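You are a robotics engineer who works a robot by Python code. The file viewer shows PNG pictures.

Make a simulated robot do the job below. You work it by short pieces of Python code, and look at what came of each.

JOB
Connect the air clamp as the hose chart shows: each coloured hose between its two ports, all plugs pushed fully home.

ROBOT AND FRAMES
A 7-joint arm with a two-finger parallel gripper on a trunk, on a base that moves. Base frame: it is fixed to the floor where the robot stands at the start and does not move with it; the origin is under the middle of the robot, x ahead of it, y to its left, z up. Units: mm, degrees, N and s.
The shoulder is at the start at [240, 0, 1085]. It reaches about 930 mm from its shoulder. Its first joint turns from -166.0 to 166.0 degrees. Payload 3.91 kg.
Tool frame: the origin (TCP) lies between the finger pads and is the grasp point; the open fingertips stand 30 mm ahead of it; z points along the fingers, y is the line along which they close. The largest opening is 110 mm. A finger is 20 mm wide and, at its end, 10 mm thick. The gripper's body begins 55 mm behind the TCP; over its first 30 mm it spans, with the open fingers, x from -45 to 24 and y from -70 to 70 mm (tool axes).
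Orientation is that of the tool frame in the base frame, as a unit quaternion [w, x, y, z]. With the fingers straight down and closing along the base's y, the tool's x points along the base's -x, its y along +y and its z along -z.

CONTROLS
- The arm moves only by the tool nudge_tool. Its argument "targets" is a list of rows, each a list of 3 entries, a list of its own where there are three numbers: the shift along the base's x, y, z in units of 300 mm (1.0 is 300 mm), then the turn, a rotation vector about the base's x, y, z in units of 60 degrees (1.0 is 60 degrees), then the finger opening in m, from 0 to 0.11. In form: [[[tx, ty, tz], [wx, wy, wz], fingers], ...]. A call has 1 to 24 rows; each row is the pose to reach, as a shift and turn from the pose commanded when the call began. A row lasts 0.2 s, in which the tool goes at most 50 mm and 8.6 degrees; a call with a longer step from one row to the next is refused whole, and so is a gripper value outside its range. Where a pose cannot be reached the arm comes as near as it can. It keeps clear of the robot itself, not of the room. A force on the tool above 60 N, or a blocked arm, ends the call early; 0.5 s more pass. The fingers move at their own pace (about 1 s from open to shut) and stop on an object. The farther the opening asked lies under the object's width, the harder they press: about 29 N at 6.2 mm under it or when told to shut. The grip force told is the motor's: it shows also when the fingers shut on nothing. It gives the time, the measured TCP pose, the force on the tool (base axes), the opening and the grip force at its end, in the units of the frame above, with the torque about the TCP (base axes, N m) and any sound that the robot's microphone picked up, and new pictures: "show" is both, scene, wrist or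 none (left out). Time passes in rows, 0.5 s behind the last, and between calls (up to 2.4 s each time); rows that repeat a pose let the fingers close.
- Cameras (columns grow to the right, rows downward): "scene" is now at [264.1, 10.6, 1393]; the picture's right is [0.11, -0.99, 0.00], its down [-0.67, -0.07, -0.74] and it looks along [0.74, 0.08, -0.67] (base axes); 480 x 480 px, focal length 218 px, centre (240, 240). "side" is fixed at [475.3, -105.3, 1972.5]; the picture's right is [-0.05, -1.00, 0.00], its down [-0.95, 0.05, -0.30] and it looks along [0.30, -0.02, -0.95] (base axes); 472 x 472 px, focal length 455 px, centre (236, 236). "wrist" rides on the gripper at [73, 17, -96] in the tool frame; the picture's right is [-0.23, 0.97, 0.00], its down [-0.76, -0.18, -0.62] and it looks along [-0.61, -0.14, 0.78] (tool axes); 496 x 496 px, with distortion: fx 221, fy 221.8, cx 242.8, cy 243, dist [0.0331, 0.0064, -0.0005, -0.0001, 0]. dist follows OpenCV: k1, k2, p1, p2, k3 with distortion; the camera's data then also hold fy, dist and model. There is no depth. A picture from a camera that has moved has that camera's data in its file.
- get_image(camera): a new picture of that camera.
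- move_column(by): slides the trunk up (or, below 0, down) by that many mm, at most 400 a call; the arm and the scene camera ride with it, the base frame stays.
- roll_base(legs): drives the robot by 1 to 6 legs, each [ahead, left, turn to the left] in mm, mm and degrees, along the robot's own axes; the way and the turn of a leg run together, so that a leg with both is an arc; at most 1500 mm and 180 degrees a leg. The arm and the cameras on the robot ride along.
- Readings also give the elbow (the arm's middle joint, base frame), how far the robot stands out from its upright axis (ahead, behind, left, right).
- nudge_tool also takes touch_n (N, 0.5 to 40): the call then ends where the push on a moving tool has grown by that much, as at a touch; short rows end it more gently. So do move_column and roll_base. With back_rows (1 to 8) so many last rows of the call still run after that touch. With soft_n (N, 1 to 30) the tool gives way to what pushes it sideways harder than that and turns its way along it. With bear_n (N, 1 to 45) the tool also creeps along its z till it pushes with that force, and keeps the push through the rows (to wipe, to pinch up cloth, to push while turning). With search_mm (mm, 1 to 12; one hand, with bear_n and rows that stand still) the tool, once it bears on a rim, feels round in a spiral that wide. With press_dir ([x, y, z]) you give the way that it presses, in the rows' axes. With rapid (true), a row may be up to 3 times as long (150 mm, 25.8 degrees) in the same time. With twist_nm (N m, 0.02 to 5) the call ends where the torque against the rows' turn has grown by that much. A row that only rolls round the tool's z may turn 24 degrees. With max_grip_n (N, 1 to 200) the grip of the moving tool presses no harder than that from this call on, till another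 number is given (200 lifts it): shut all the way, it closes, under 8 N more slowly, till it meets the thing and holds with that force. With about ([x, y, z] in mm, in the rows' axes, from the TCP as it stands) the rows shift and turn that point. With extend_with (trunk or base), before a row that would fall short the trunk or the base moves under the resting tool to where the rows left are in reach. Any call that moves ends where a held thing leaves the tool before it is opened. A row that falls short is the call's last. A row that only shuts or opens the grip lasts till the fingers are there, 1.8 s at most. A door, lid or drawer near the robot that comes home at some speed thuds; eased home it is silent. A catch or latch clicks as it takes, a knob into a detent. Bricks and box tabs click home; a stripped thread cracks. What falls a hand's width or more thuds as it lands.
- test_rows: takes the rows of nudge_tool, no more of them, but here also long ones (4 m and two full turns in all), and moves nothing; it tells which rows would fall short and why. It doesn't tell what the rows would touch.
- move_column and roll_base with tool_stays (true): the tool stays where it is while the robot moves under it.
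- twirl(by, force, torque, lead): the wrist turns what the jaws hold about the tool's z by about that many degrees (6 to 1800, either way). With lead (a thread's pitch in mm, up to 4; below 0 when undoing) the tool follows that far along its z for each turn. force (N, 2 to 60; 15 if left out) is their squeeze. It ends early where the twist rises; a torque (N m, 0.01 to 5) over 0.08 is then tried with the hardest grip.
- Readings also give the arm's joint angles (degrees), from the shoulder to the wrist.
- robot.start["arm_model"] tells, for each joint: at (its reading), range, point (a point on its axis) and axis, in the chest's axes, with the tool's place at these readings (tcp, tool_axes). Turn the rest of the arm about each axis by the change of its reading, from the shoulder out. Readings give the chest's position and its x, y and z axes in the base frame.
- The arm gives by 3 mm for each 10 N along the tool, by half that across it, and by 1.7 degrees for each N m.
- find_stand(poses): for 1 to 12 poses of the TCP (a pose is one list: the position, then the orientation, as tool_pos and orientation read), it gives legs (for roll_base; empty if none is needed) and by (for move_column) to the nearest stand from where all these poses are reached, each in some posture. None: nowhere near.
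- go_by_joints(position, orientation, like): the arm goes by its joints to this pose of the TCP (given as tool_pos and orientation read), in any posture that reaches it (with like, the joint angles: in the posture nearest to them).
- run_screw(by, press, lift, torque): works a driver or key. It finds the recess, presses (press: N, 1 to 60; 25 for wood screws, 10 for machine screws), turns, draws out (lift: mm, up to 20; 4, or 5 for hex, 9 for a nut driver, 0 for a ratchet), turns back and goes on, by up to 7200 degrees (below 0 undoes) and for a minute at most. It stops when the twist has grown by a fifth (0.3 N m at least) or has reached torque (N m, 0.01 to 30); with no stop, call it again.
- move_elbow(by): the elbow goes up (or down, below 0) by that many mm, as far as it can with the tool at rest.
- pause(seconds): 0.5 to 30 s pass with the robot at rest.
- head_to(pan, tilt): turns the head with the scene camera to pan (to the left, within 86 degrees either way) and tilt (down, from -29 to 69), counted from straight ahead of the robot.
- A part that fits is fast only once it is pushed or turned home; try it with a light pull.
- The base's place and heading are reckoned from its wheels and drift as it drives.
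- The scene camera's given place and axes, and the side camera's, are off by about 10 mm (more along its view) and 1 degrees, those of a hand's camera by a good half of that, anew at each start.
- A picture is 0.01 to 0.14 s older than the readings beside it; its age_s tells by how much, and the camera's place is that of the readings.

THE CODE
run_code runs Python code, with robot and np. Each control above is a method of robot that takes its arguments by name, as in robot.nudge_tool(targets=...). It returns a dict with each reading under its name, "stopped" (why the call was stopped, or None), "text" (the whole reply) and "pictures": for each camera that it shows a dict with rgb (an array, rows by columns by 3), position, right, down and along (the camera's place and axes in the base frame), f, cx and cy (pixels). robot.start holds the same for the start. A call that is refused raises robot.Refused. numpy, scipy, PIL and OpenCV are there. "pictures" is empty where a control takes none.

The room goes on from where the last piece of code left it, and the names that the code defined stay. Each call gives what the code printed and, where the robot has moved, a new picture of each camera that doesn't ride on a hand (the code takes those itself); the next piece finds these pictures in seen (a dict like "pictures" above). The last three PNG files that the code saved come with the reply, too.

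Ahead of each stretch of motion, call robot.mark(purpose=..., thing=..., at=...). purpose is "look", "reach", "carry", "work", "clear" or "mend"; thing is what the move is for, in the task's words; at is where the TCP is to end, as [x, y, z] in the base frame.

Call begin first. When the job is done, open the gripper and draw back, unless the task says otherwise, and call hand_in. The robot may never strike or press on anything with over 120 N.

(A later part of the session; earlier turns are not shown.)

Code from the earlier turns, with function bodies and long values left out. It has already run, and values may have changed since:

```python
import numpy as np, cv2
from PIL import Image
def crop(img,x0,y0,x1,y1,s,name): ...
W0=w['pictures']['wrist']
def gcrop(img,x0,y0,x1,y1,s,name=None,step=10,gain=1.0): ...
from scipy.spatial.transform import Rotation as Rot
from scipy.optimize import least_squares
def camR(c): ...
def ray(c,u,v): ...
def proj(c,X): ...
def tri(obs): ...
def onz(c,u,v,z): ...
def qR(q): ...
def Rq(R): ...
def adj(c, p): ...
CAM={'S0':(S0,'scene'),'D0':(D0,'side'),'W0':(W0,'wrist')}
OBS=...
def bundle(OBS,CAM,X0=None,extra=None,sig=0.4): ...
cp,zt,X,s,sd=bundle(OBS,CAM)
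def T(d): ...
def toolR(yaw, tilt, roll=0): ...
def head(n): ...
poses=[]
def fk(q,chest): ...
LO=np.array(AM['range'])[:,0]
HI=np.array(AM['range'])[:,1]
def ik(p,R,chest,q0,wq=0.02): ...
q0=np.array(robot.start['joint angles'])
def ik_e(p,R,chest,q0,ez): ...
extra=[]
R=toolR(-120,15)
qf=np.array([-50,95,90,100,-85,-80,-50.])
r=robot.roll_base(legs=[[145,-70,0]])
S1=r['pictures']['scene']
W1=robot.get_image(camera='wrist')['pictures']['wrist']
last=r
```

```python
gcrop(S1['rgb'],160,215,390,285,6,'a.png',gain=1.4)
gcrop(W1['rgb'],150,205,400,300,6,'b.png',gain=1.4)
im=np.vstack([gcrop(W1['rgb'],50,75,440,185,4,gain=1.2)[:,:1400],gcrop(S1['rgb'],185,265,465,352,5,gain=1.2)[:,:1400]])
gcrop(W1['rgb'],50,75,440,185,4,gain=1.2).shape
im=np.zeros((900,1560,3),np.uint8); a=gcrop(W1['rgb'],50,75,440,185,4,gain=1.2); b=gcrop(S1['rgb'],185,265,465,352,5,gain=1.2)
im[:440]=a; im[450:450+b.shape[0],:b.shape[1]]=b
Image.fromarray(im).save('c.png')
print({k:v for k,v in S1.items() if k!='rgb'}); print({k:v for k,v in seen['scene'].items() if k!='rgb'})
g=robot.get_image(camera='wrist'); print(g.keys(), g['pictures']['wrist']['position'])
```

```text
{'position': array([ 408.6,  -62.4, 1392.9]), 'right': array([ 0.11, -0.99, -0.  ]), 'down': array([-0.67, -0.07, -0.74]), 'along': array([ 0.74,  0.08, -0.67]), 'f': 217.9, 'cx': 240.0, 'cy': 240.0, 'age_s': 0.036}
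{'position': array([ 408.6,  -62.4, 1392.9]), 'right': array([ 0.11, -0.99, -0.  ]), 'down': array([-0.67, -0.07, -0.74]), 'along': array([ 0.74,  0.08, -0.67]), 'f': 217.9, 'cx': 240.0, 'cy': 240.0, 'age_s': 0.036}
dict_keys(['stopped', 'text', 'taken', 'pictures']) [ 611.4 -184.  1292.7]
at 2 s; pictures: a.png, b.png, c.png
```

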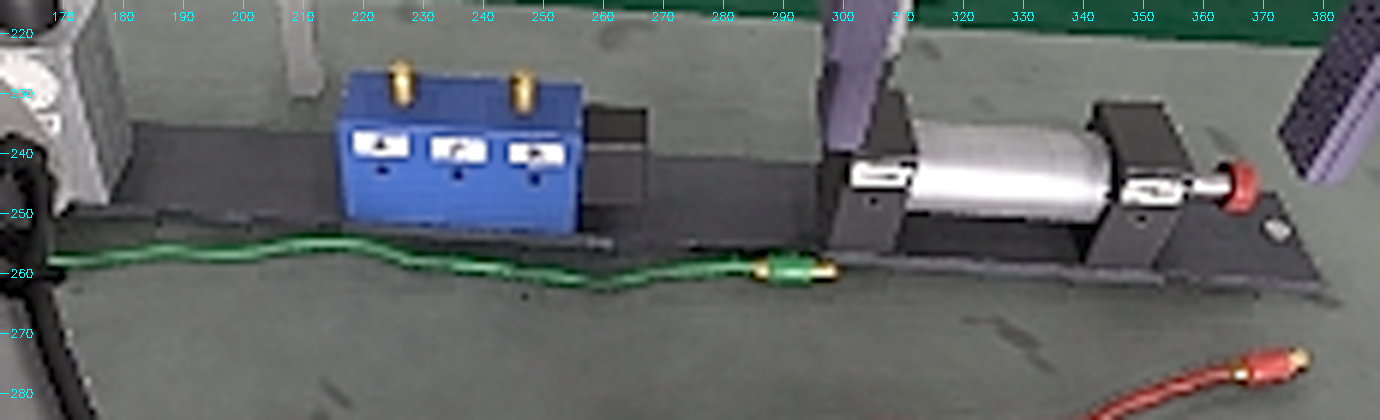

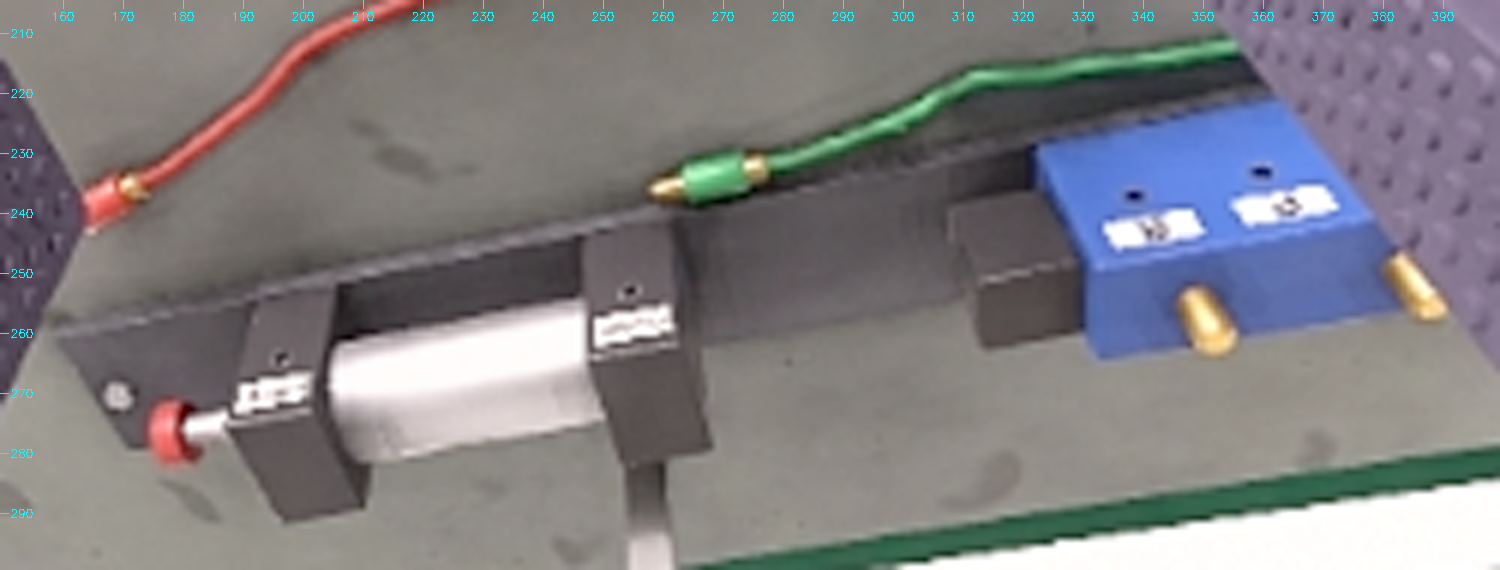

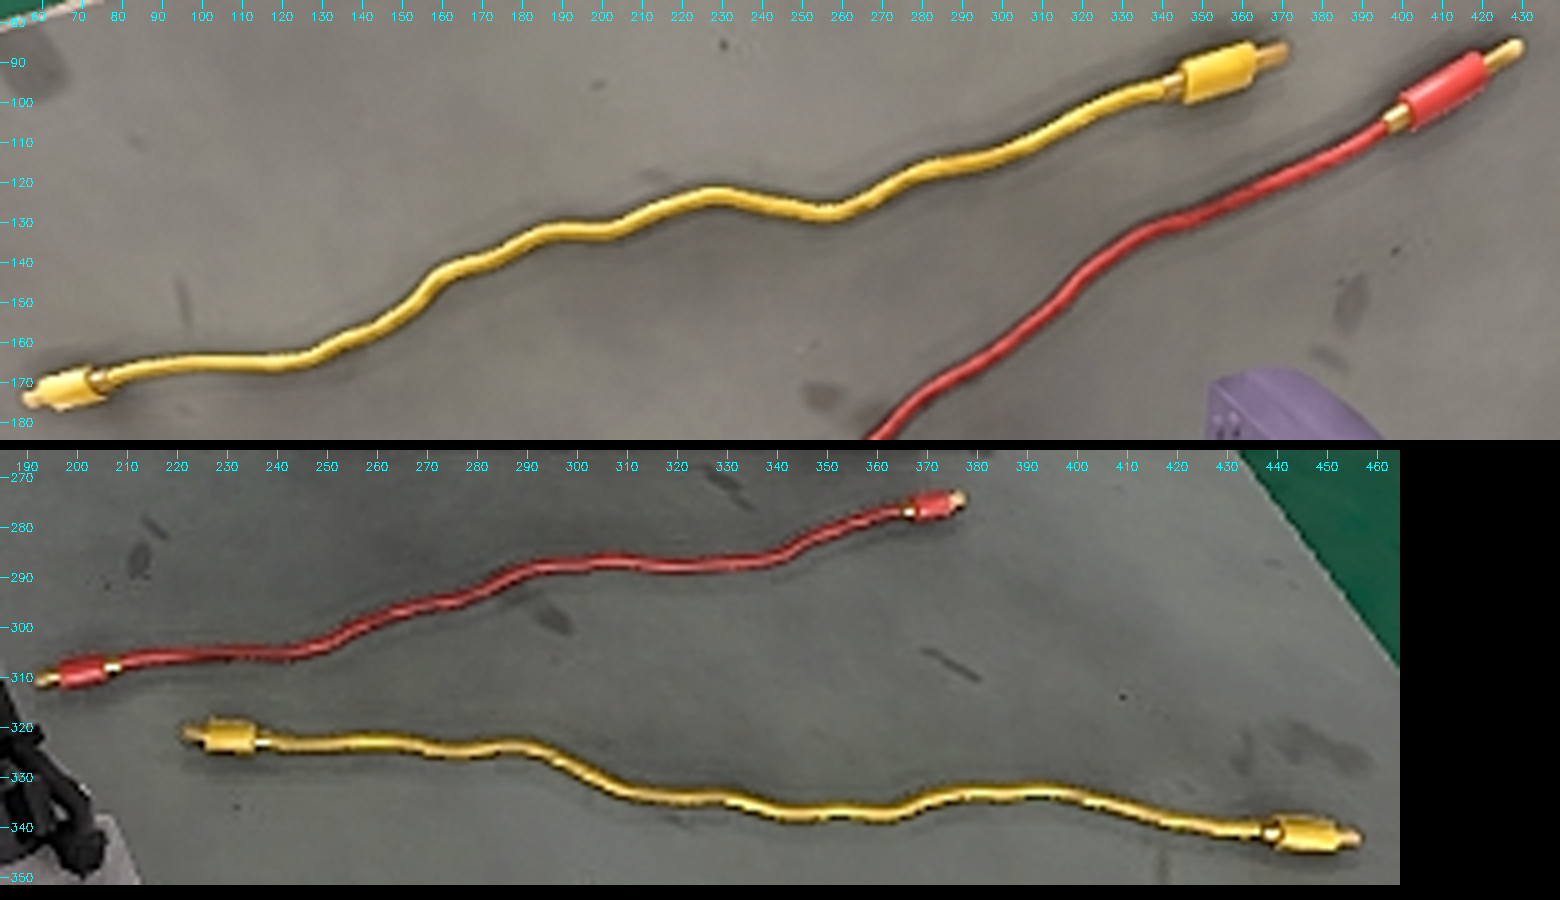

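```python
CAM['S1']=(S1,'scene'); CAM['W1']=(W1,'wrist')
def add(cam,d):
    for k,v in d.items(): OBS.setdefault(k,{})[cam]=v
add('S1',{'A':(223.2,242.8),'P':(235.8,243.5),'B':(248.7,244.2),'CL':(305.5,247.8),'CR':(350,250.7),'scrR':(372.3,252.8),'gR_t':(299.2,259.7),'gR_b':(291.3,259.3),'gR_n':(286.5,259.5),'rR_t':(377.5,274.2),'rR_b':(371.5,275.5),'rR_n':(366.3,276.7),'rL_t':(191.5,310.9),'rL_b':(200.9,309.1),'rL_n':(207.1,307.7),'yL_t':(221.1,321.3),'yL_b':(230.5,321.7),'yR_t':(456.7,342.3),'yR_b':(446.5,341.1)})
add('W1',{'CR':(196.3,264.2),'CL':(254.5,252.8),'B':(338.5,237),'P':(359.8,233.2),'scrR':(169.2,270.5),'gR_t':(257.5,236.5),'gR_b':(268.7,234),'gR_n':(275.7,232.5),'rR_n':(171.3,235.8),'yR_t':(55,174.3),'yR_b':(66.5,171.5),'yL_t':(371.8,87.3),'yL_b':(354,92.5),'rL_t':(430.5,85.3),'rL_b':(411,96.8),'rL_n':(398.5,104.3)})
def bundle(OBS,CAM,X0=None,sig=0.4,skip=()):
    names=[n for n in OBS if n not in skip]; Xi=[]
    for n in names:
        if X0 and n in X0: Xi.append(X0[n])
        elif len(OBS[n])>1: Xi.append(tri([(CAM[c][0],uv) for c,uv in OBS[n].items()])[0])
        else:
            c,uv=list(OBS[n].items())[0]; Xi.append(onz(CAM[c][0],*uv,844))
    kinds=['scene','side','wrist']; cn=list(CAM); nc=len(cn); n0=22+6*nc
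    x0=np.r_[np.zeros(18),844.,np.zeros(3),np.zeros(6*nc),np.ravel(Xi)]
    def cams(x):
        cp={k:x[6*i:6*i+6] for i,k in enumerate(kinds)}; cs={}
        for j,n in enumerate(cn):
            c,k=CAM[n]; cc=adj(c,cp[k]+x[22+6*j:28+6*j])
            if n in('S0','W0'):  # odometry of the roll
                Rz=Rot.from_euler('z',x[21],degrees=True).as_matrix(); cc['position']=Rz@cc['position']+[x[19],x[20],0]
                for a in('right','down','along'): cc[a]=Rz@cc[a]
            cs[n]=cc
        return cp,cs
    def f(x):
        cp,cs=cams(x); zt=x[18]
        Xs=dict(zip(names,x[n0:].reshape(-1,3))); r=[]
        for c in cn:
            ns=[n for n in names if c in OBS[n]]
            if ns: r+=list(((proj(cs[c],np.array([Xs[n] for n in ns]))-np.array([OBS[n][c] for n in ns]))/sig).ravel())
        for n in names:
            if n[0] in 'gry' and n[1] in 'LR' : r.append((Xs[n][2]-zt)/1.5)
        r+=list(cp['scene']/[6,6,10,.7,.7,.7])+list(cp['side']/[6,6,10,.7,.7,.7])+list(cp['wrist']/[3.5,3.5,5,.5,.5,.5])
        r+=list(x[19:22]/[2,2,.2])+list((x[22:n0].reshape(-1,6)/[.6,.6,.6,.08,.08,.08]).ravel())
        r+=[(Xs['A'][2]-Xs['P'][2])/.1,(Xs['B'][2]-Xs['P'][2])/.1,(Xs['CL'][2]-Xs['CR'][2])/.1,(Xs['scrL'][2]-Xs['scrR'][2])/.5]
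        r+=list((Xs['A']+Xs['B']-2*Xs['P'])/.1)
        return np.array(r)
    s=least_squares(f,x0); x=s.x
    sd=np.sqrt(np.diag(np.linalg.inv(s.jac.T@s.jac))); cp,cs=cams(x)
    return cp,x[18],dict(zip(names,x[n0:].reshape(-1,3))),s,dict(zip(names,sd[n0:].reshape(-1,3))),cs
cp,zt,X,s,sd,CS=bundle(OBS,CAM,X)
print(cp,zt,s.cost,len(s.fun),s.x[19:22])
for n in X: print(n,X[n].round(1),sd[n].round(1))
chest=np.array(last['chest position'])
Rg=toolR(93,15); pg=X['gL_b']-Rg[:,2]*(24+130)
qg,e=ik_e(pg,Rg,chest,qf,80); print(pg,qg,e)
qs=np.array(last['joint angles'])
for a in np.linspace(0,1,11):
    q=qs+(qg-qs)*a; t,R,pts=fk(q,chest); print(round(a,1),'tcp',t.round(),'tip',(t+30*R[:,2]).round(),'cam',(t+R@[73,17,-96]).round(),'wrist',pts[5].round(),'off',np.linalg.norm(np.cross(t-last['tool_pos'],(pg-last['tool_pos'])/np.linalg.norm(pg-last['tool_pos']))).round())
```

```text
{'scene': array([ 4.01, -6.75, -9.85, -0.09, -0.49, -0.02]), 'side': array([-3.49,  1.85, -4.35,  0.53, -0.39,  0.06]), 'wrist': array([ 0.02, -1.85,  4.37, -0.11,  0.  ,  0.19])} 841.986069472327 20.07057273790721 266 [ 0.58 -0.64 -0.03]
OUT [951.1 248.5 889.5] [7.  6.  7.3]
A [954.   45.9 888.7] [6.4 4.5 6.6]
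P [954.9   1.3 888.7] [6.3 4.3 6.6]
B [955.7 -43.4 888.7] [6.3 4.2 6.6]
CL [ 958.4 -236.2  888.8] [6.4 4.2 6.7]
CR [ 961.8 -385.1  888.8] [6.5 5.  6.7]
scrL [989.  313.9 847.6] [7.6 6.7 7.3]
scrR [1003.2 -488.   847.6] [7.2 6.  7.3]
gR_t [ 946.6 -223.5  841.8] [6.4 4.2 7. ]
gR_b [ 945.1 -195.8  842.2] [6.4 4.1 7. ]
gR_n [ 943.3 -178.9  842.5] [6.4 4.1 7. ]
gL_t [907.9 382.4 842. ] [7.  7.1 7. ]
gL_b [909.5 355.6 841.9] [7.  6.8 7. ]
gL_n [912.1 338.9 841.4] [7.  6.7 7. ]
rR_t [ 908.4 -475.   841.8] [6.3 5.6 7. ]
rR_b [ 899.4 -451.   842.2] [6.2 5.4 7. ]
rR_n [ 894.4 -434.   841.9] [6.1 5.2 7. ]
rL_t [713.9 100.1 842.2] [4.9 4.4 6.9]
rL_b [722.1  74.7 842.4] [4.9 4.3 6.9]
rL_n [727.9  57.9 842. ] [4.9 4.2 6.9]
yL_t [692.5  11.6 842.1] [4.7 3.9 6.9]
yL_b [692.7 -15.1 842.3] [4.6 3.8 6.9]
yR_t [ 699.9 -596.1  841.4] [5.2 6.2 6.9]
yR_b [ 699.5 -570.4  841.6] [5.1 6.  6.9]
[911.54 315.77 990.7 ] [-66.77 103.09  92.5   67.86 -88.07 -93.6  -93.27] 3.5055229162568203e-12
0.0 tcp [ 684. -201. 1199.] tip [ 684. -201. 1169.] cam [ 611. -184. 1295.] wrist [ 684. -201. 1404.] off 1.0
0.1 tcp [ 680. -258. 1213.] tip [ 673. -270. 1186.] cam [ 634. -230. 1322.] wrist [ 732. -179. 1395.] off 20.0
0.2 tcp [ 708. -302. 1263.] tip [ 698. -324. 1246.] cam [ 696. -253. 1374.] wrist [ 777. -149. 1382.] off 69.0
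0.3 tcp [ 780. -311. 1327.] tip [ 774. -340. 1322.] cam [ 798. -232. 1419.] wrist [ 819. -113. 1365.] off 164.0
0.4 tcp [ 888. -271. 1376.] tip [ 893. -300. 1380.] cam [ 913. -161. 1422.] wrist [ 855.  -71. 1345.] off 274.0
0.5 tcp [1004. -179. 1383.] tip [1021. -201. 1392.] cam [1002.  -57. 1374.] wrist [ 885.  -23. 1323.] off 361.0
0.6 tcp [1092.  -49. 1339.] tip [1119.  -61. 1345.] cam [1038.   48. 1289.] wrist [ 908.   30. 1298.] off 391.0
0.7 tcp [1126.   90. 1252.] tip [1156.   90. 1250.] cam [1024.  127. 1198.] wrist [ 922.   86. 1271.] off 352.0
0.8 tcp [1097.  208. 1147.] tip [1122.  217. 1132.] cam [ 982.  174. 1127.] wrist [ 928.  144. 1244.] off 254.0
0.9 tcp [1017.  284. 1051.] tip [1030.  296. 1027.] cam [ 937.  199. 1084.] wrist [ 926.  203. 1216.] off 125.0
1.0 tcp [912. 316. 991.] tip [911. 324. 962.] cam [ 900.  220. 1065.] wrist [ 914.  263. 1189.] off 0.0
at 2 s; pictures: none, as the robot has not moved
```

```python
for pg,yaw in [((790,270,1120),50),((780,220,1120),40),((760,150,1130),30)]:
    pg=np.array(pg,float); Rg=toolR(yaw,15)
    qg,e=ik_e(pg,Rg,chest,qf,100); print(pg,qg,round(e,2))
    for a in np.linspace(0,1,11)[3:]:
        q=qs+(qg-qs)*a; t,R,pts=fk(q,chest); print('  ',round(a,1),'tip',(t+30*R[:,2]).round(),'off',np.linalg.norm(np.cross(t-last['tool_pos'],(pg-last['tool_pos'])/np.linalg.norm(pg-last['tool_pos']))).round())
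```

```text
[ 790.  270. 1120.] [ -88.94  103.96   67.45   96.1   -93.63 -102.85  -59.14] 0.0
   0.3 tip [ 711. -324. 1347.] off 146.0
   0.4 tip [ 800. -284. 1425.] off 244.0
   0.5 tip [ 905. -191. 1462.] off 323.0
   0.6 tip [ 990.  -61. 1439.] off 354.0
   0.7 tip [1025.   75. 1362.] off 323.0
   0.8 tip [ 997.  187. 1256.] off 238.0
   0.9 tip [ 913.  253. 1155.] off 122.0
   1.0 tip [ 795.  276. 1091.] off 0.0
[ 780.  220. 1120.] [ -90.14  103.75   65.06  104.09  -97.22 -102.02  -56.95] 0.0
   0.3 tip [ 689. -327. 1340.] off 131.0
   0.4 tip [ 772. -296. 1418.] off 224.0
   0.5 tip [ 874. -215. 1454.] off 300.0
   0.6 tip [ 961.  -98. 1433.] off 334.0
   0.7 tip [1002.   26. 1358.] off 309.0
   0.8 tip [ 981.  131. 1253.] off 231.0
   0.9 tip [ 902.  198. 1154.] off 120.0
   1.0 tip [ 786.  225. 1091.] off 0.0
[ 760.  150. 1130.] [ -89.42  103.28   59.78  113.16 -102.03 -103.59  -58.1 ] 0.0
   0.3 tip [ 659. -334. 1340.] off 123.0
   0.4 tip [ 733. -311. 1418.] off 206.0
   0.5 tip [ 831. -245. 1455.] off 277.0
   0.6 tip [ 919. -147. 1435.] off 310.0
   0.7 tip [ 966.  -39. 1361.] off 290.0
   0.8 tip [ 953.   55. 1258.] off 221.0
   0.9 tip [ 880.  119. 1161.] off 117.0
   1.0 tip [ 767.  154. 1101.] off 0.0
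at 2 s; pictures: none, as the robot has not moved
```

```python
pg=np.array([790,270,1120.]); Rg=toolR(50,15)
qg,e=ik_e(pg,Rg,chest,qf,100)
robot.mark(purpose='reach',thing='green hose, left plug',at=[910,350,865])
try:
    r=robot.go_by_joints(position=pg.tolist(),orientation=[float(v) for v in Rq(Rg)],like=qg.tolist())
    print(r['text']); last=r
    W2=robot.get_image(camera='wrist')['pictures']['wrist']
    Image.fromarray(W2['rgb']).resize((992,992),Image.LANCZOS).save('a.png')
except robot.Refused as e: print('refused',e)
```

```text
t: 7.1
tool_pos: [789.9, 268.6, 1120.4]
orientation: [0.119, -0.42, 0.898, 0.053]
force: [-0.6, 1.1, 0.2]
torque: [-0.01, -0.05, -0.01]
width: 109.9
gripper_force: 0.1
joint angles: [-88.4, 101.7, 65.6, 96.6, -91.6, -104.9, -59.6]
elbow: [428.2, 277.1, 1173.3]
trunk travel left (down, up): [-600.0, 82.0]
robot x, y, heading: [146.3, -69.0, -0.1]
stands out: [706.0, 340.0, 412.0, 340.0]
chest position: [284.0, -72.8, 1085.9]
chest axes: [[1.0, -0.0026, 0.0], [0.0026, 1.0, -0.0001], [0.0, 0.0001, 1.0]]
head pan, tilt: [6.4, 42.1]
at 7 s; pictures: scene, side, a.png
```

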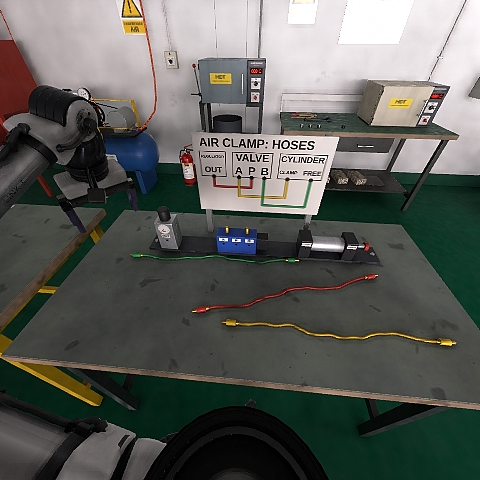

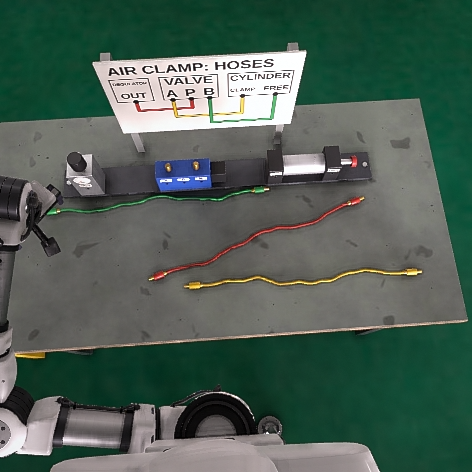

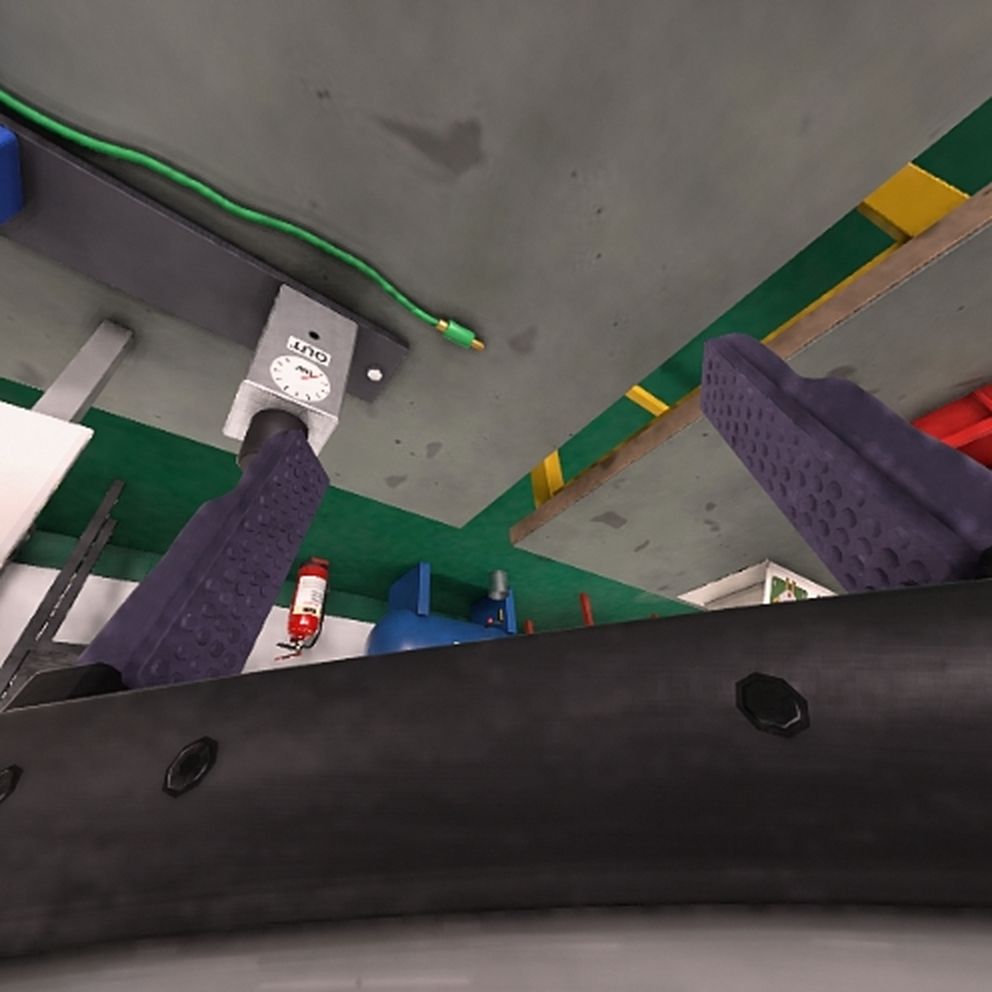

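```python
S2=seen['scene']; D2=seen['side']
gcrop(W2['rgb'],105,130,255,230,8,'a.png',gain=1.2)
gcrop(S2['rgb'],120,195,320,275,7,'b.png',gain=1.4)
gcrop(S2['rgb'],190,125,345,220,7,'c.png',step=0)
def reloff(c,r):
    R=qR(r['orientation']); return R.T@(c['position']-np.array(r['tool_pos'])), (R.T@camR(c).T).T
print(reloff(W2,last)); print(reloff(W0,robot.start))
```

```text
(array([ 71.62,  18.2 , -93.46]), array([[-0.23,  0.97, -0.  ],
       [-0.76, -0.18, -0.63],
       [-0.61, -0.14,  0.78]]))
(array([ 70. ,  17.5, -92.2]), array([[-0.23,  0.97, -0.  ],
       [-0.76, -0.18, -0.62],
       [-0.61, -0.14,  0.78]]))
at 7 s; pictures: a.png, b.png, c.png
```

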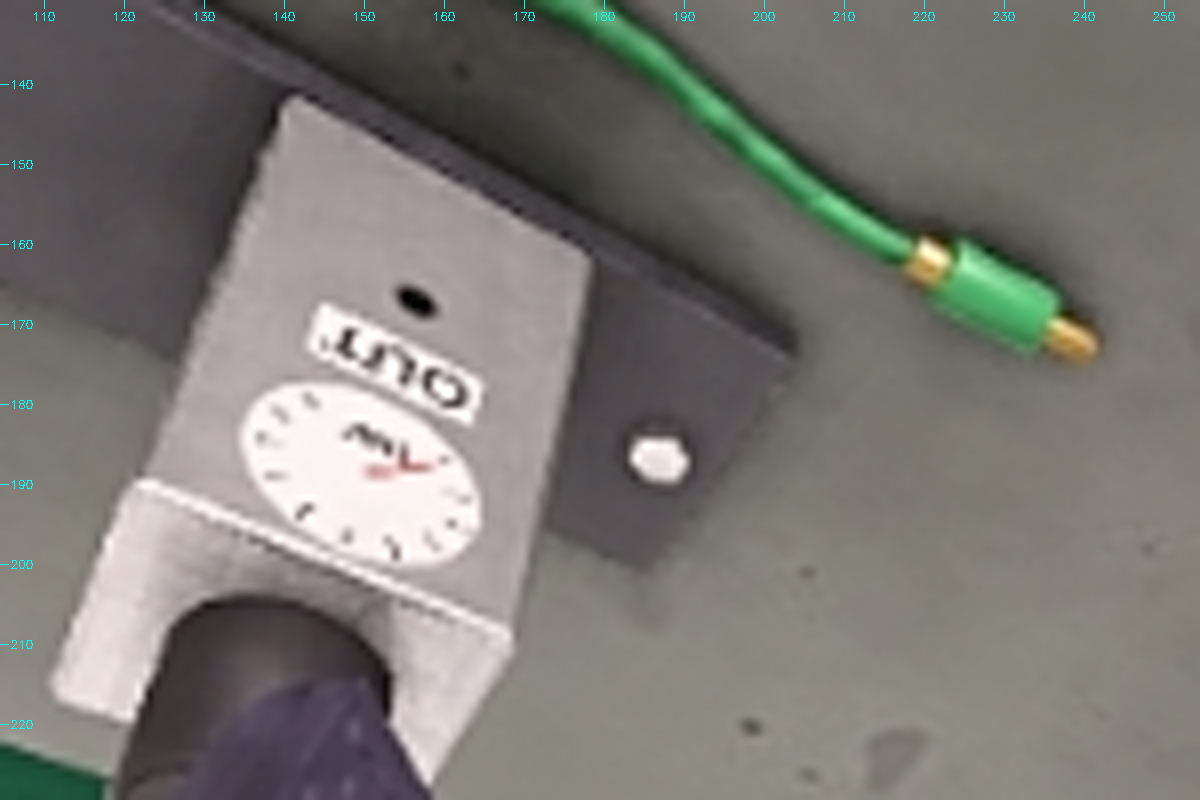

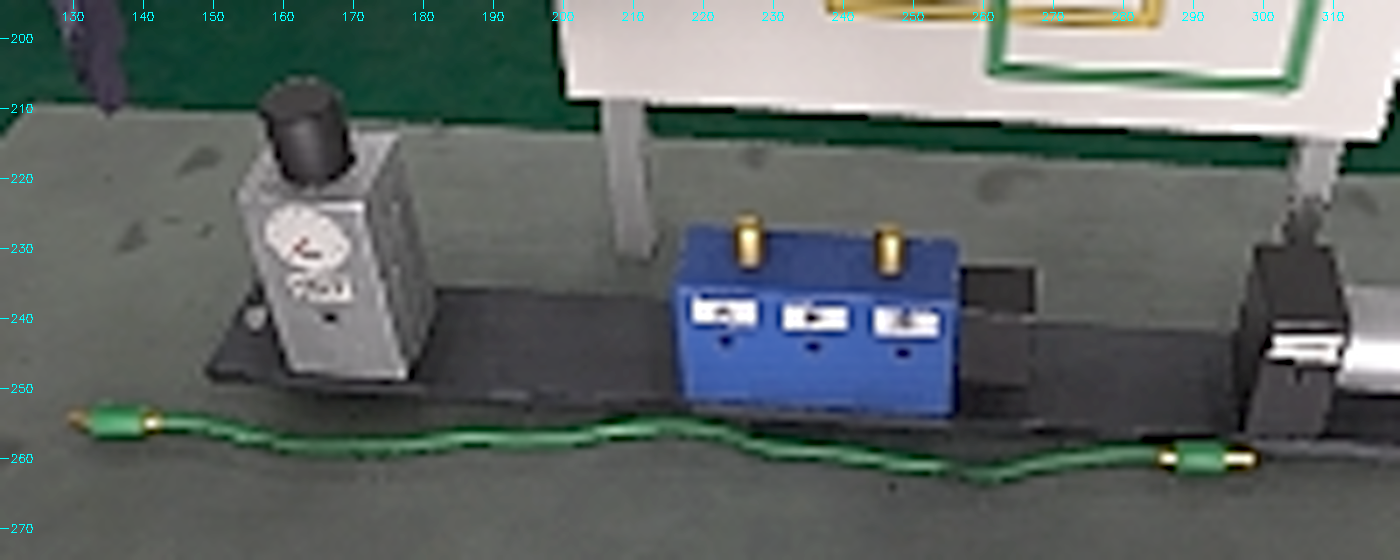

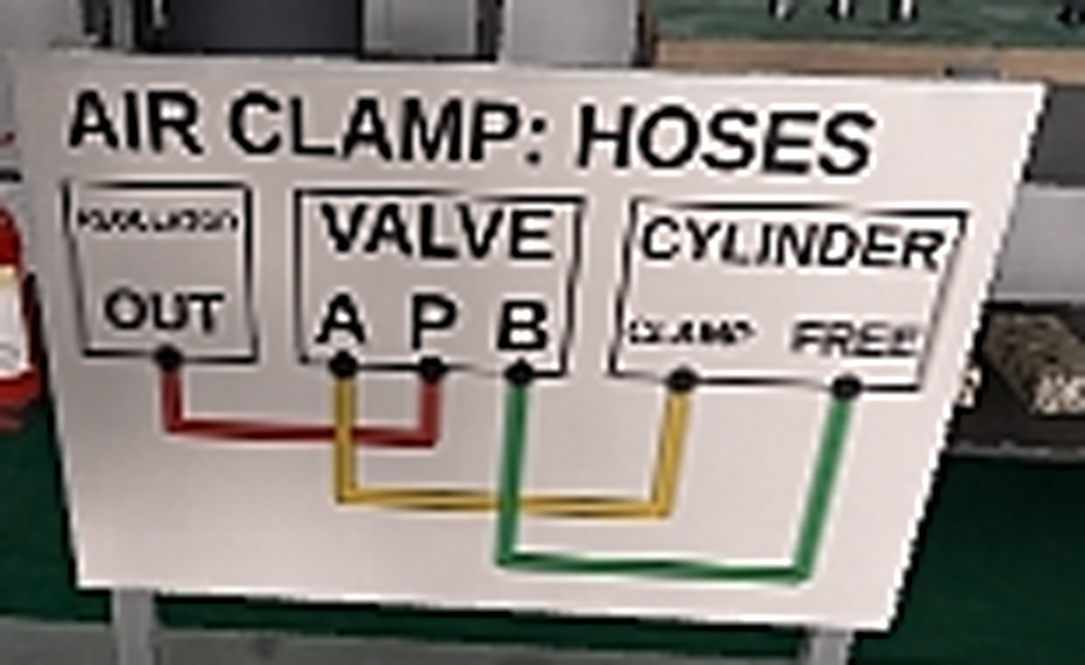

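```python
CAM['S2']=(S2,'scene'); CAM['W2']=(W2,'wrist')
add('W2',{'OUT':(156.4,167),'scrL':(186.9,186.9),'gL_t':(241.8,172.9),'gL_b':(229,166.6),'gL_n':(220.5,162.1)})
add('S2',{'OUT':(166.6,239.8),'gL_t':(129.2,254.2),'gL_b':(136.1,254.8),'gL_n':(141.2,254.9),'A':(223.2,243.2),'P':(235.6,243.9),'B':(248.5,244.8),'gR_t':(299.1,260.1),'gR_b':(290.9,259.9)})
cp,zt,X,s,sd,CS=bundle(OBS,CAM,X)
print(cp,zt,s.cost,len(s.fun))
for n in ['OUT','A','B','gL_t','gL_b','gL_n']: print(n,X[n].round(1),sd[n].round(1))
from scipy.spatial.transform import Slerp
from scipy.interpolate import CubicSpline, PchipInterpolator
CMD={'p':pg.copy(),'R':Rg.copy(),'w':0.11}
def plan(wps,vmax=42,wmax=7.5,hold=0,nmin=1):
    """wps: list of (p,R,w). smooth path from the commanded pose; returns absolute poses"""
    ps=[CMD['p']]+[np.array(w[0],float) for w in wps]
    Rs=[CMD['R']]+[w[1] for w in wps]; ws=[CMD['w']]+[w[2] for w in wps]
    d=[max(np.linalg.norm(ps[i+1]-ps[i])/vmax,np.degrees(Rot.from_matrix(Rs[i+1]@Rs[i].T).magnitude())/wmax,1e-3) for i in range(len(wps))]
    u=np.r_[0,np.cumsum(d)]
    fp=PchipInterpolator(u,np.array(ps)); fr=Slerp(u,Rot.from_matrix(np.array(Rs)))
    uu=np.linspace(0,u[-1],600); pp=fp(uu); rr=fr(uu)
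    ds=np.maximum(np.linalg.norm(np.diff(pp,axis=0),axis=1)/vmax,np.degrees((rr[1:]*rr[:-1].inv()).magnitude())/wmax)+1e-9
    sc=np.r_[0,np.cumsum(ds)]; L=sc[-1]
    n=max(nmin,int(np.ceil(L+1.0)) if L>1.5 else int(np.ceil(L)))
    wt=np.ones(n)
    if n>=3: wt[0]=0.55; wt[-1]=0.45
    st=np.cumsum(wt)/wt.sum()*L
    ui=np.clip(np.interp(st,sc,uu),0,u[-1])
    out=[(fp(a),fr(a).as_matrix(),float(np.interp(a,u,ws))) for a in ui]
    out[-1]=(ps[-1],Rs[-1],ws[-1])
    return out+[out[-1]]*hold
def rows(poses):
    return [[((p-CMD['p'])/300).tolist(),(np.degrees(Rot.from_matrix(R@CMD['R'].T).as_rotvec())/60).tolist(),float(w)] for p,R,w in poses]
def brief(r):
    print({k:r.get(k) for k in ['t','stopped','tool_pos','orientation','force','torque','width','gripper_force','joint angles']})
    ks=set(robot.start)-{'pictures'}
    for l in r['text'].split('\n'):
        if l.split(':')[0] not in ks: print('  >',l)
def run(poses,**kw):
    global last
    assert len(poses)<=24,len(poses)
    r=robot.nudge_tool(targets=rows(poses),**kw); last=r
    if r['stopped'] or 'bear_n' in kw or 'soft_n' in kw:
        CMD['p']=np.array(r['tool_pos'],float); CMD['R']=qR(r['orientation']); CMD['w']=poses[-1][2]
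    else: CMD['p'],CMD['R'],CMD['w']=poses[-1][0].copy(),poses[-1][1].copy(),poses[-1][2]
    brief(r); print('  err',np.array(r['tool_pos'])-poses[-1][0],np.degrees(Rot.from_matrix(qR(r['orientation'])@poses[-1][1].T).as_rotvec()))
    return r
def test(poses): print(len(poses),robot.test_rows(targets=rows(poses))['text'])
def show(c,name='a.png'): Image.fromarray(c['rgb']).resize((992,992),Image.LANCZOS).save(name)
Rg=toolR(head('gL'),15); print(head('gL'))
ppre=X['gL_b']-Rg[:,2]*(24+70)
pl=plan([(ppre,Rg,0.05)]); test(pl)
robot.mark(purpose='reach',thing='green hose, left plug',at=(X['gL_b']-Rg[:,2]*24).tolist())
r=run(pl,show='wrist'); W3=r['pictures']['wrist']; R3=r; show(W3); print(reloff(W3,r))
```

```text
{'scene': array([ 6.98, -7.51, -6.06, -0.05, -0.51,  0.05]), 'side': array([-4.1 ,  1.41,  2.5 ,  0.49, -0.53,  0.1 ]), 'wrist': array([-1.  , -0.37,  7.04, -0.13,  0.03,  0.27])} 843.4398259251235 24.522451133772947 306
OUT [950.7 243.6 888.4] [5.2 3.8 5.8]
A [953.8  42.3 889.8] [5.3 3.4 5.9]
B [955.6 -46.2 889.8] [5.4 3.4 5.9]
gL_t [907.6 375.7 843.6] [5.1 4.6 6.2]
gL_b [909.8 349.6 843.4] [5.1 4.4 6.2]
gL_n [911.9 332.9 842.6] [5.1 4.3 6.2]
94.73420444594312
7 every row is in reach
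{'t': 9.0, 'stopped': None, 'tool_pos': [913.8, 324.1, 931.8], 'orientation': [-0.088, 0.73, -0.671, -0.095], 'force': [-1.0, -0.2, -0.6], 'torque': [0.04, 0.02, -0.04], 'width': 50.0, 'gripper_force': 0.1, 'joint angles': [-67.3, 94.1, 89.3, 68.3, -78.7, -93.6, -95.2]}
  > joints allow a turn about the tool's z of: [260.0, -80.0]
  err [ 2.03 -1.28 -2.35] [-0.11 -0.07  0.08]
(array([ 72.58,  18.95, -95.77]), array([[-0.23,  0.97,  0.  ],
       [-0.76, -0.18, -0.62],
       [-0.61, -0.14,  0.78]]))
at 9 s; pictures: scene, side, a.png
```

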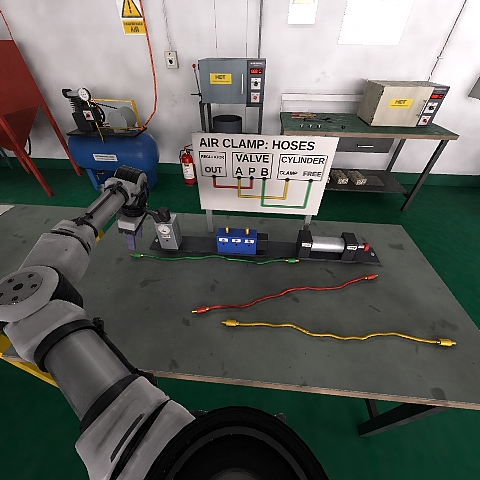

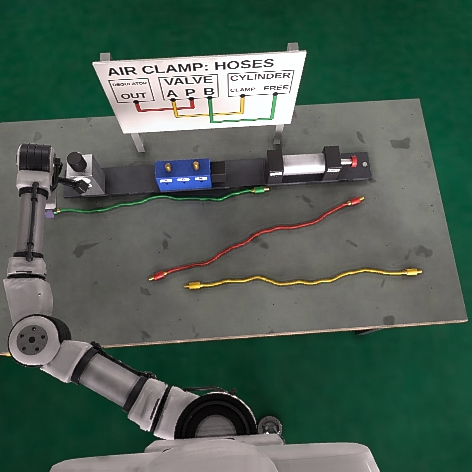

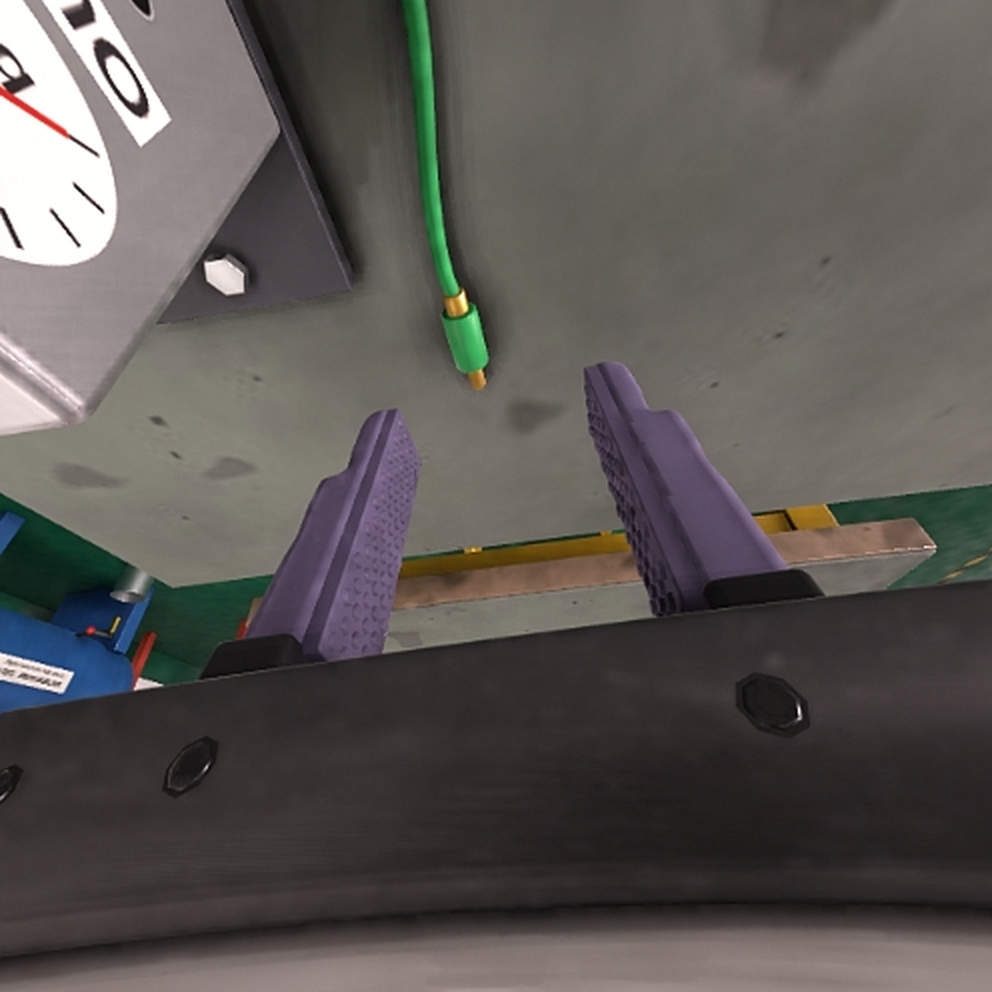

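```python
print(toolR(50,15).T@(W2['position']-pg), CMD['R'].T@(W3['position']-CMD['p']))
print((toolR(50,15).T@camR(W2).T).T.round(4).tolist(),(CMD['R'].T@camR(W3).T).T.round(4).tolist())
print(fk(R3['joint angles'],np.array(R3['chest position']))[0],R3['chest position'],CMD['p'])
gcrop(W3['rgb'],170,130,340,260,7,'a.png',gain=1.2)
gcrop(W3['rgb'],20,0,200,225,4,'b.png',gain=1.2)
a=gcrop(W2['rgb'],125,200,185,260,10,gain=1.8); b=gcrop(W2['rgb'],335,155,395,215,10,gain=1.8)
a2=gcrop(W0['rgb'],125,200,185,260,10,gain=1.2); b2=gcrop(W0['rgb'],335,155,395,215,10,gain=1.2)
Image.fromarray(np.vstack([np.hstack([a,b]),np.hstack([a2,b2])])).save('c.png')
```

```text
[ 72.62  17.57 -94.1 ] [ 74.41  16.97 -94.01]
[[-0.2241, 0.9745, 0.0019], [-0.7606, -0.1737, -0.6256], [-0.6093, -0.1415, 0.7802]] [[-0.2284, 0.9736, 0.0021], [-0.7622, -0.1776, -0.6225], [-0.6057, -0.1438, 0.7825]]
[911.69 326.7  931.92] [284.7, -71.8, 1088.1] [911.77 325.38 934.15]
at 9 s; pictures: a.png, b.png, c.png
```

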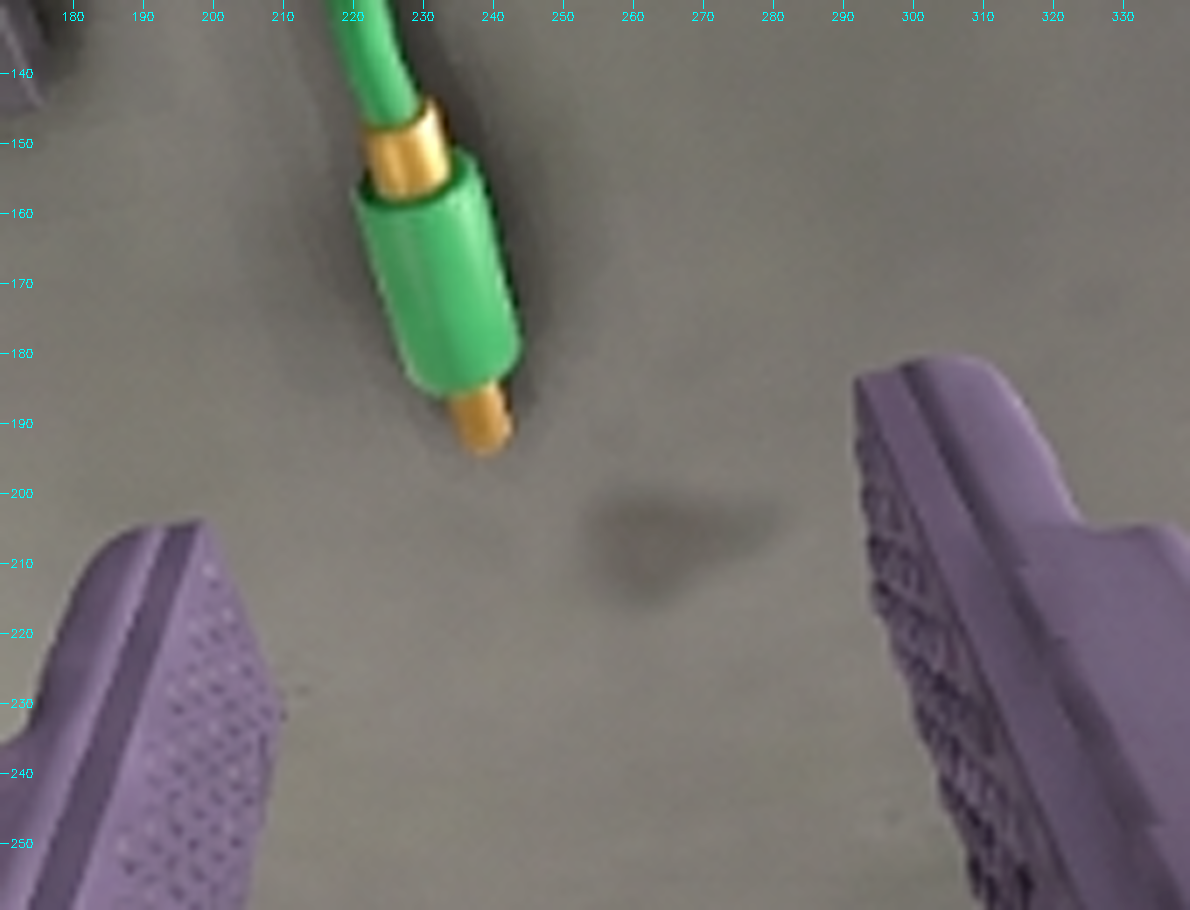

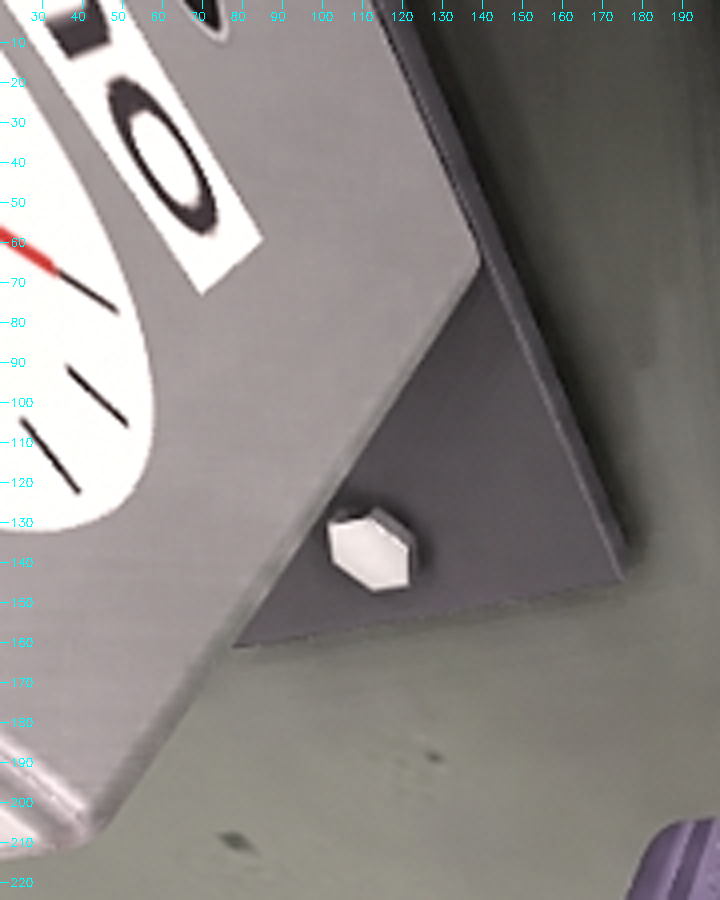

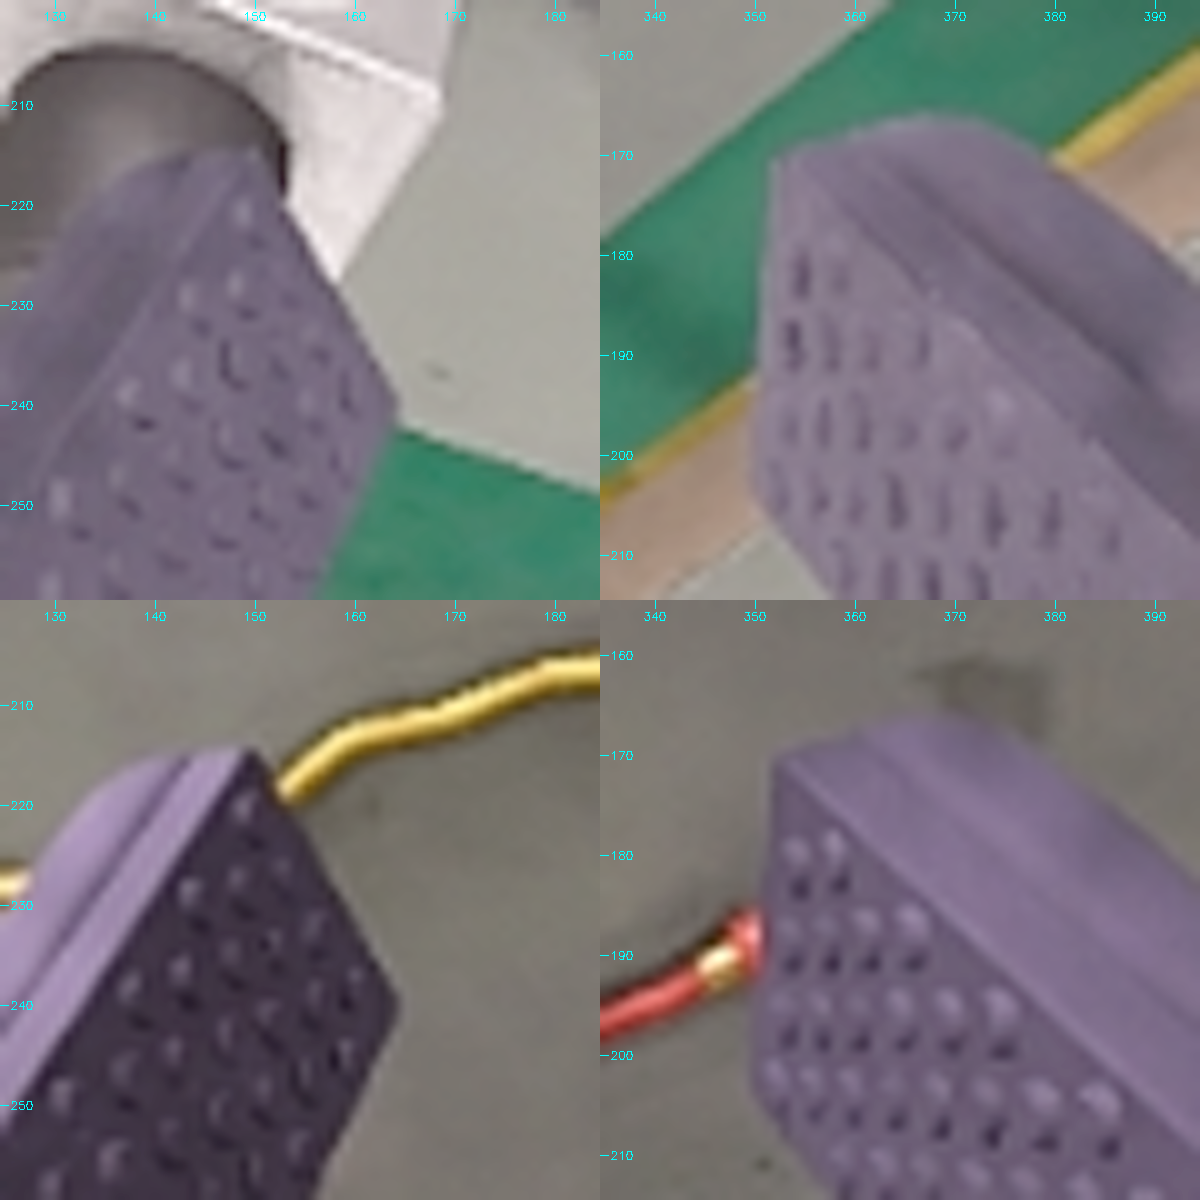

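```python
Rm=Rot.from_matrix(np.array([(qR(R3['orientation']).T@camR(W3).T).T,(qR(robot.start['orientation']).T@camR(W0).T).T,(toolR(50,15).T@camR(W2).T).T,(CMD['R'].T@camR(W3).T).T])).mean().as_matrix()
M0=dict(W3); M0.pop('rgb'); M0['position']=np.array([73,17.3,-95.0]); M0['right'],M0['down'],M0['along']=Rm
FP=np.array([[10,-55,30],[-10,-55,30],[10,55,30],[-10,55,30],[10,-25,30],[-10,-25,30],[10,25,30]],float)
FU=np.array([[149.8,214],[164.6,239.5],[351.6,170],[349.4,203.5],[198.6,203.7],[210.3,231.5],[291.6,183.3]])
print(proj(M0,FP)-FU)
def ff(p): return np.r_[((proj(adj(M0,p),FP)-FU)/0.5).ravel(),p/[3.5,3.5,5,.5,.5,.5]]
sf=least_squares(ff,np.zeros(6)); print(sf.x,proj(adj(M0,sf.x),FP)-FU, np.sqrt(np.diag(np.linalg.inv(sf.jac.T@sf.jac))))
print(adj(M0,sf.x)['position'])
```

```text
[[  7.93   2.69]
 [  6.18   0.65]
 [-21.55  10.04]
 [-19.86   5.82]
 [  2.44   3.97]
 [  0.62   0.93]
 [-12.77   7.85]]
[-2.77 -1.62 19.71  0.51  0.03 -0.08] [[-0.57 -0.46]
 [ 0.46  0.98]
 [ 0.34 -0.57]
 [-0.39  1.05]
 [ 0.72 -0.76]
 [ 0.6   0.12]
 [-1.05 -0.17]] [0.87 0.94 0.3  0.43 0.35 0.15]
[ 62.89  12.08 -78.59]
at 9 s; pictures: none, as the robot has not moved
```

```python
for fp,uv in zip(FP,FU):
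    o,d=ray(M0,*uv); print(fp,o+d*(fp[1]-o[1])/d[1], o+d*(30-o[2])/d[2])
CAM['W3']=(W3,'wrist')
add('W3',{'scrL':(111.8,137.3),'gL_t':(238.5,190.5),'gL_b':(232.5,168.5),'gL_n':(227.3,150)})
add('W3',{'plFL':(174,144),'regBL':(139.3,64.5),'lab1':(85,59.2),'lab2':(70,72.8),'spot1':(128,188.5),'spot2':(78,209.5)})
add('W2',{'plFL':(203.3,174.2),'regBL':(178.5,162),'lab1':(164.8,176.8),'lab2':(163.3,182.3),'spot1':(205.3,200.8),'spot2':(198.3,220.2)})
cp,zt,X,s,sd,CS=bundle(OBS,CAM,X)
print(cp,zt,s.cost,len(s.fun))
for n in ['OUT','A','B','gL_t','gL_b','gL_n','plFL','regBL','lab1','lab2','spot1','spot2','scrL']: print(n,X[n].round(1),sd[n].round(1))
print(adj(M0,cp['wrist'])['position'])
```

```text
[ 10. -55.  30.] [ 16.19 -55.    23.38] [ 13.02 -59.04  30.  ]
[-10. -55.  30.] [ -4.19 -55.    23.43] [ -8.47 -59.01  30.  ]
[10. 55. 30.] [27.33 55.    0.48] [13.21 66.65 30.  ]
[-10.  55.  30.] [11.05 55.   -0.09] [-8.6  66.95 30.  ]
[ 10. -25.  30.] [ 13.77 -25.    28.47] [ 13.03 -25.52  30.  ]
[-10. -25.  30.] [ -8.83 -25.    29.51] [ -9.15 -25.17  30.  ]
[10. 25. 30.] [ 43.67  25.   -33.67] [13.23 32.99 30.  ]
{'scene': array([ 8.57, -6.89, -3.34, -0.11, -0.67, -0.08]), 'side': array([-2.9 , -0.37, -5.4 ,  0.26, -0.64, -0.08]), 'wrist': array([-3.78,  1.89, 14.62, -0.06,  0.2 ,  0.13])} 830.0269057873098 32.96716188673039 344
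OUT [964.7 245.7 877.5] [2.2 1.7 4.2]
A [967.8  41.1 877.6] [2.  1.8 3.8]
B [969.3 -49.3 877.6] [2.1 1.9 3.8]
gL_t [922.9 381.9 828.4] [1.6 1.7 3.6]
gL_b [924.2 355.2 830. ] [1.6 1.7 3.6]
gL_n [925.4 337.6 830.2] [1.6 1.6 3.6]
plFL [964.  324.6 833. ] [2.  2.  4.2]
regBL [963.3 275.8 837.9] [2.1 1.7 4.5]
lab1 [963.5 260.3 890.7] [2.7 1.7 4.9]
lab2 [964.2 260.6 903.4] [3.2 1.8 5.2]
spot1 [1025.3  362.9  825.3] [2.9 2.7 4.7]
spot2 [1087.9  379.6  824.6] [4.3 3.2 5. ]
scrL [1004.2  311.7  836.2] [2.2 2.  4.2]
[ 63.54  11.2  -84.76]
at 9 s; pictures: none, as the robot has not moved
```

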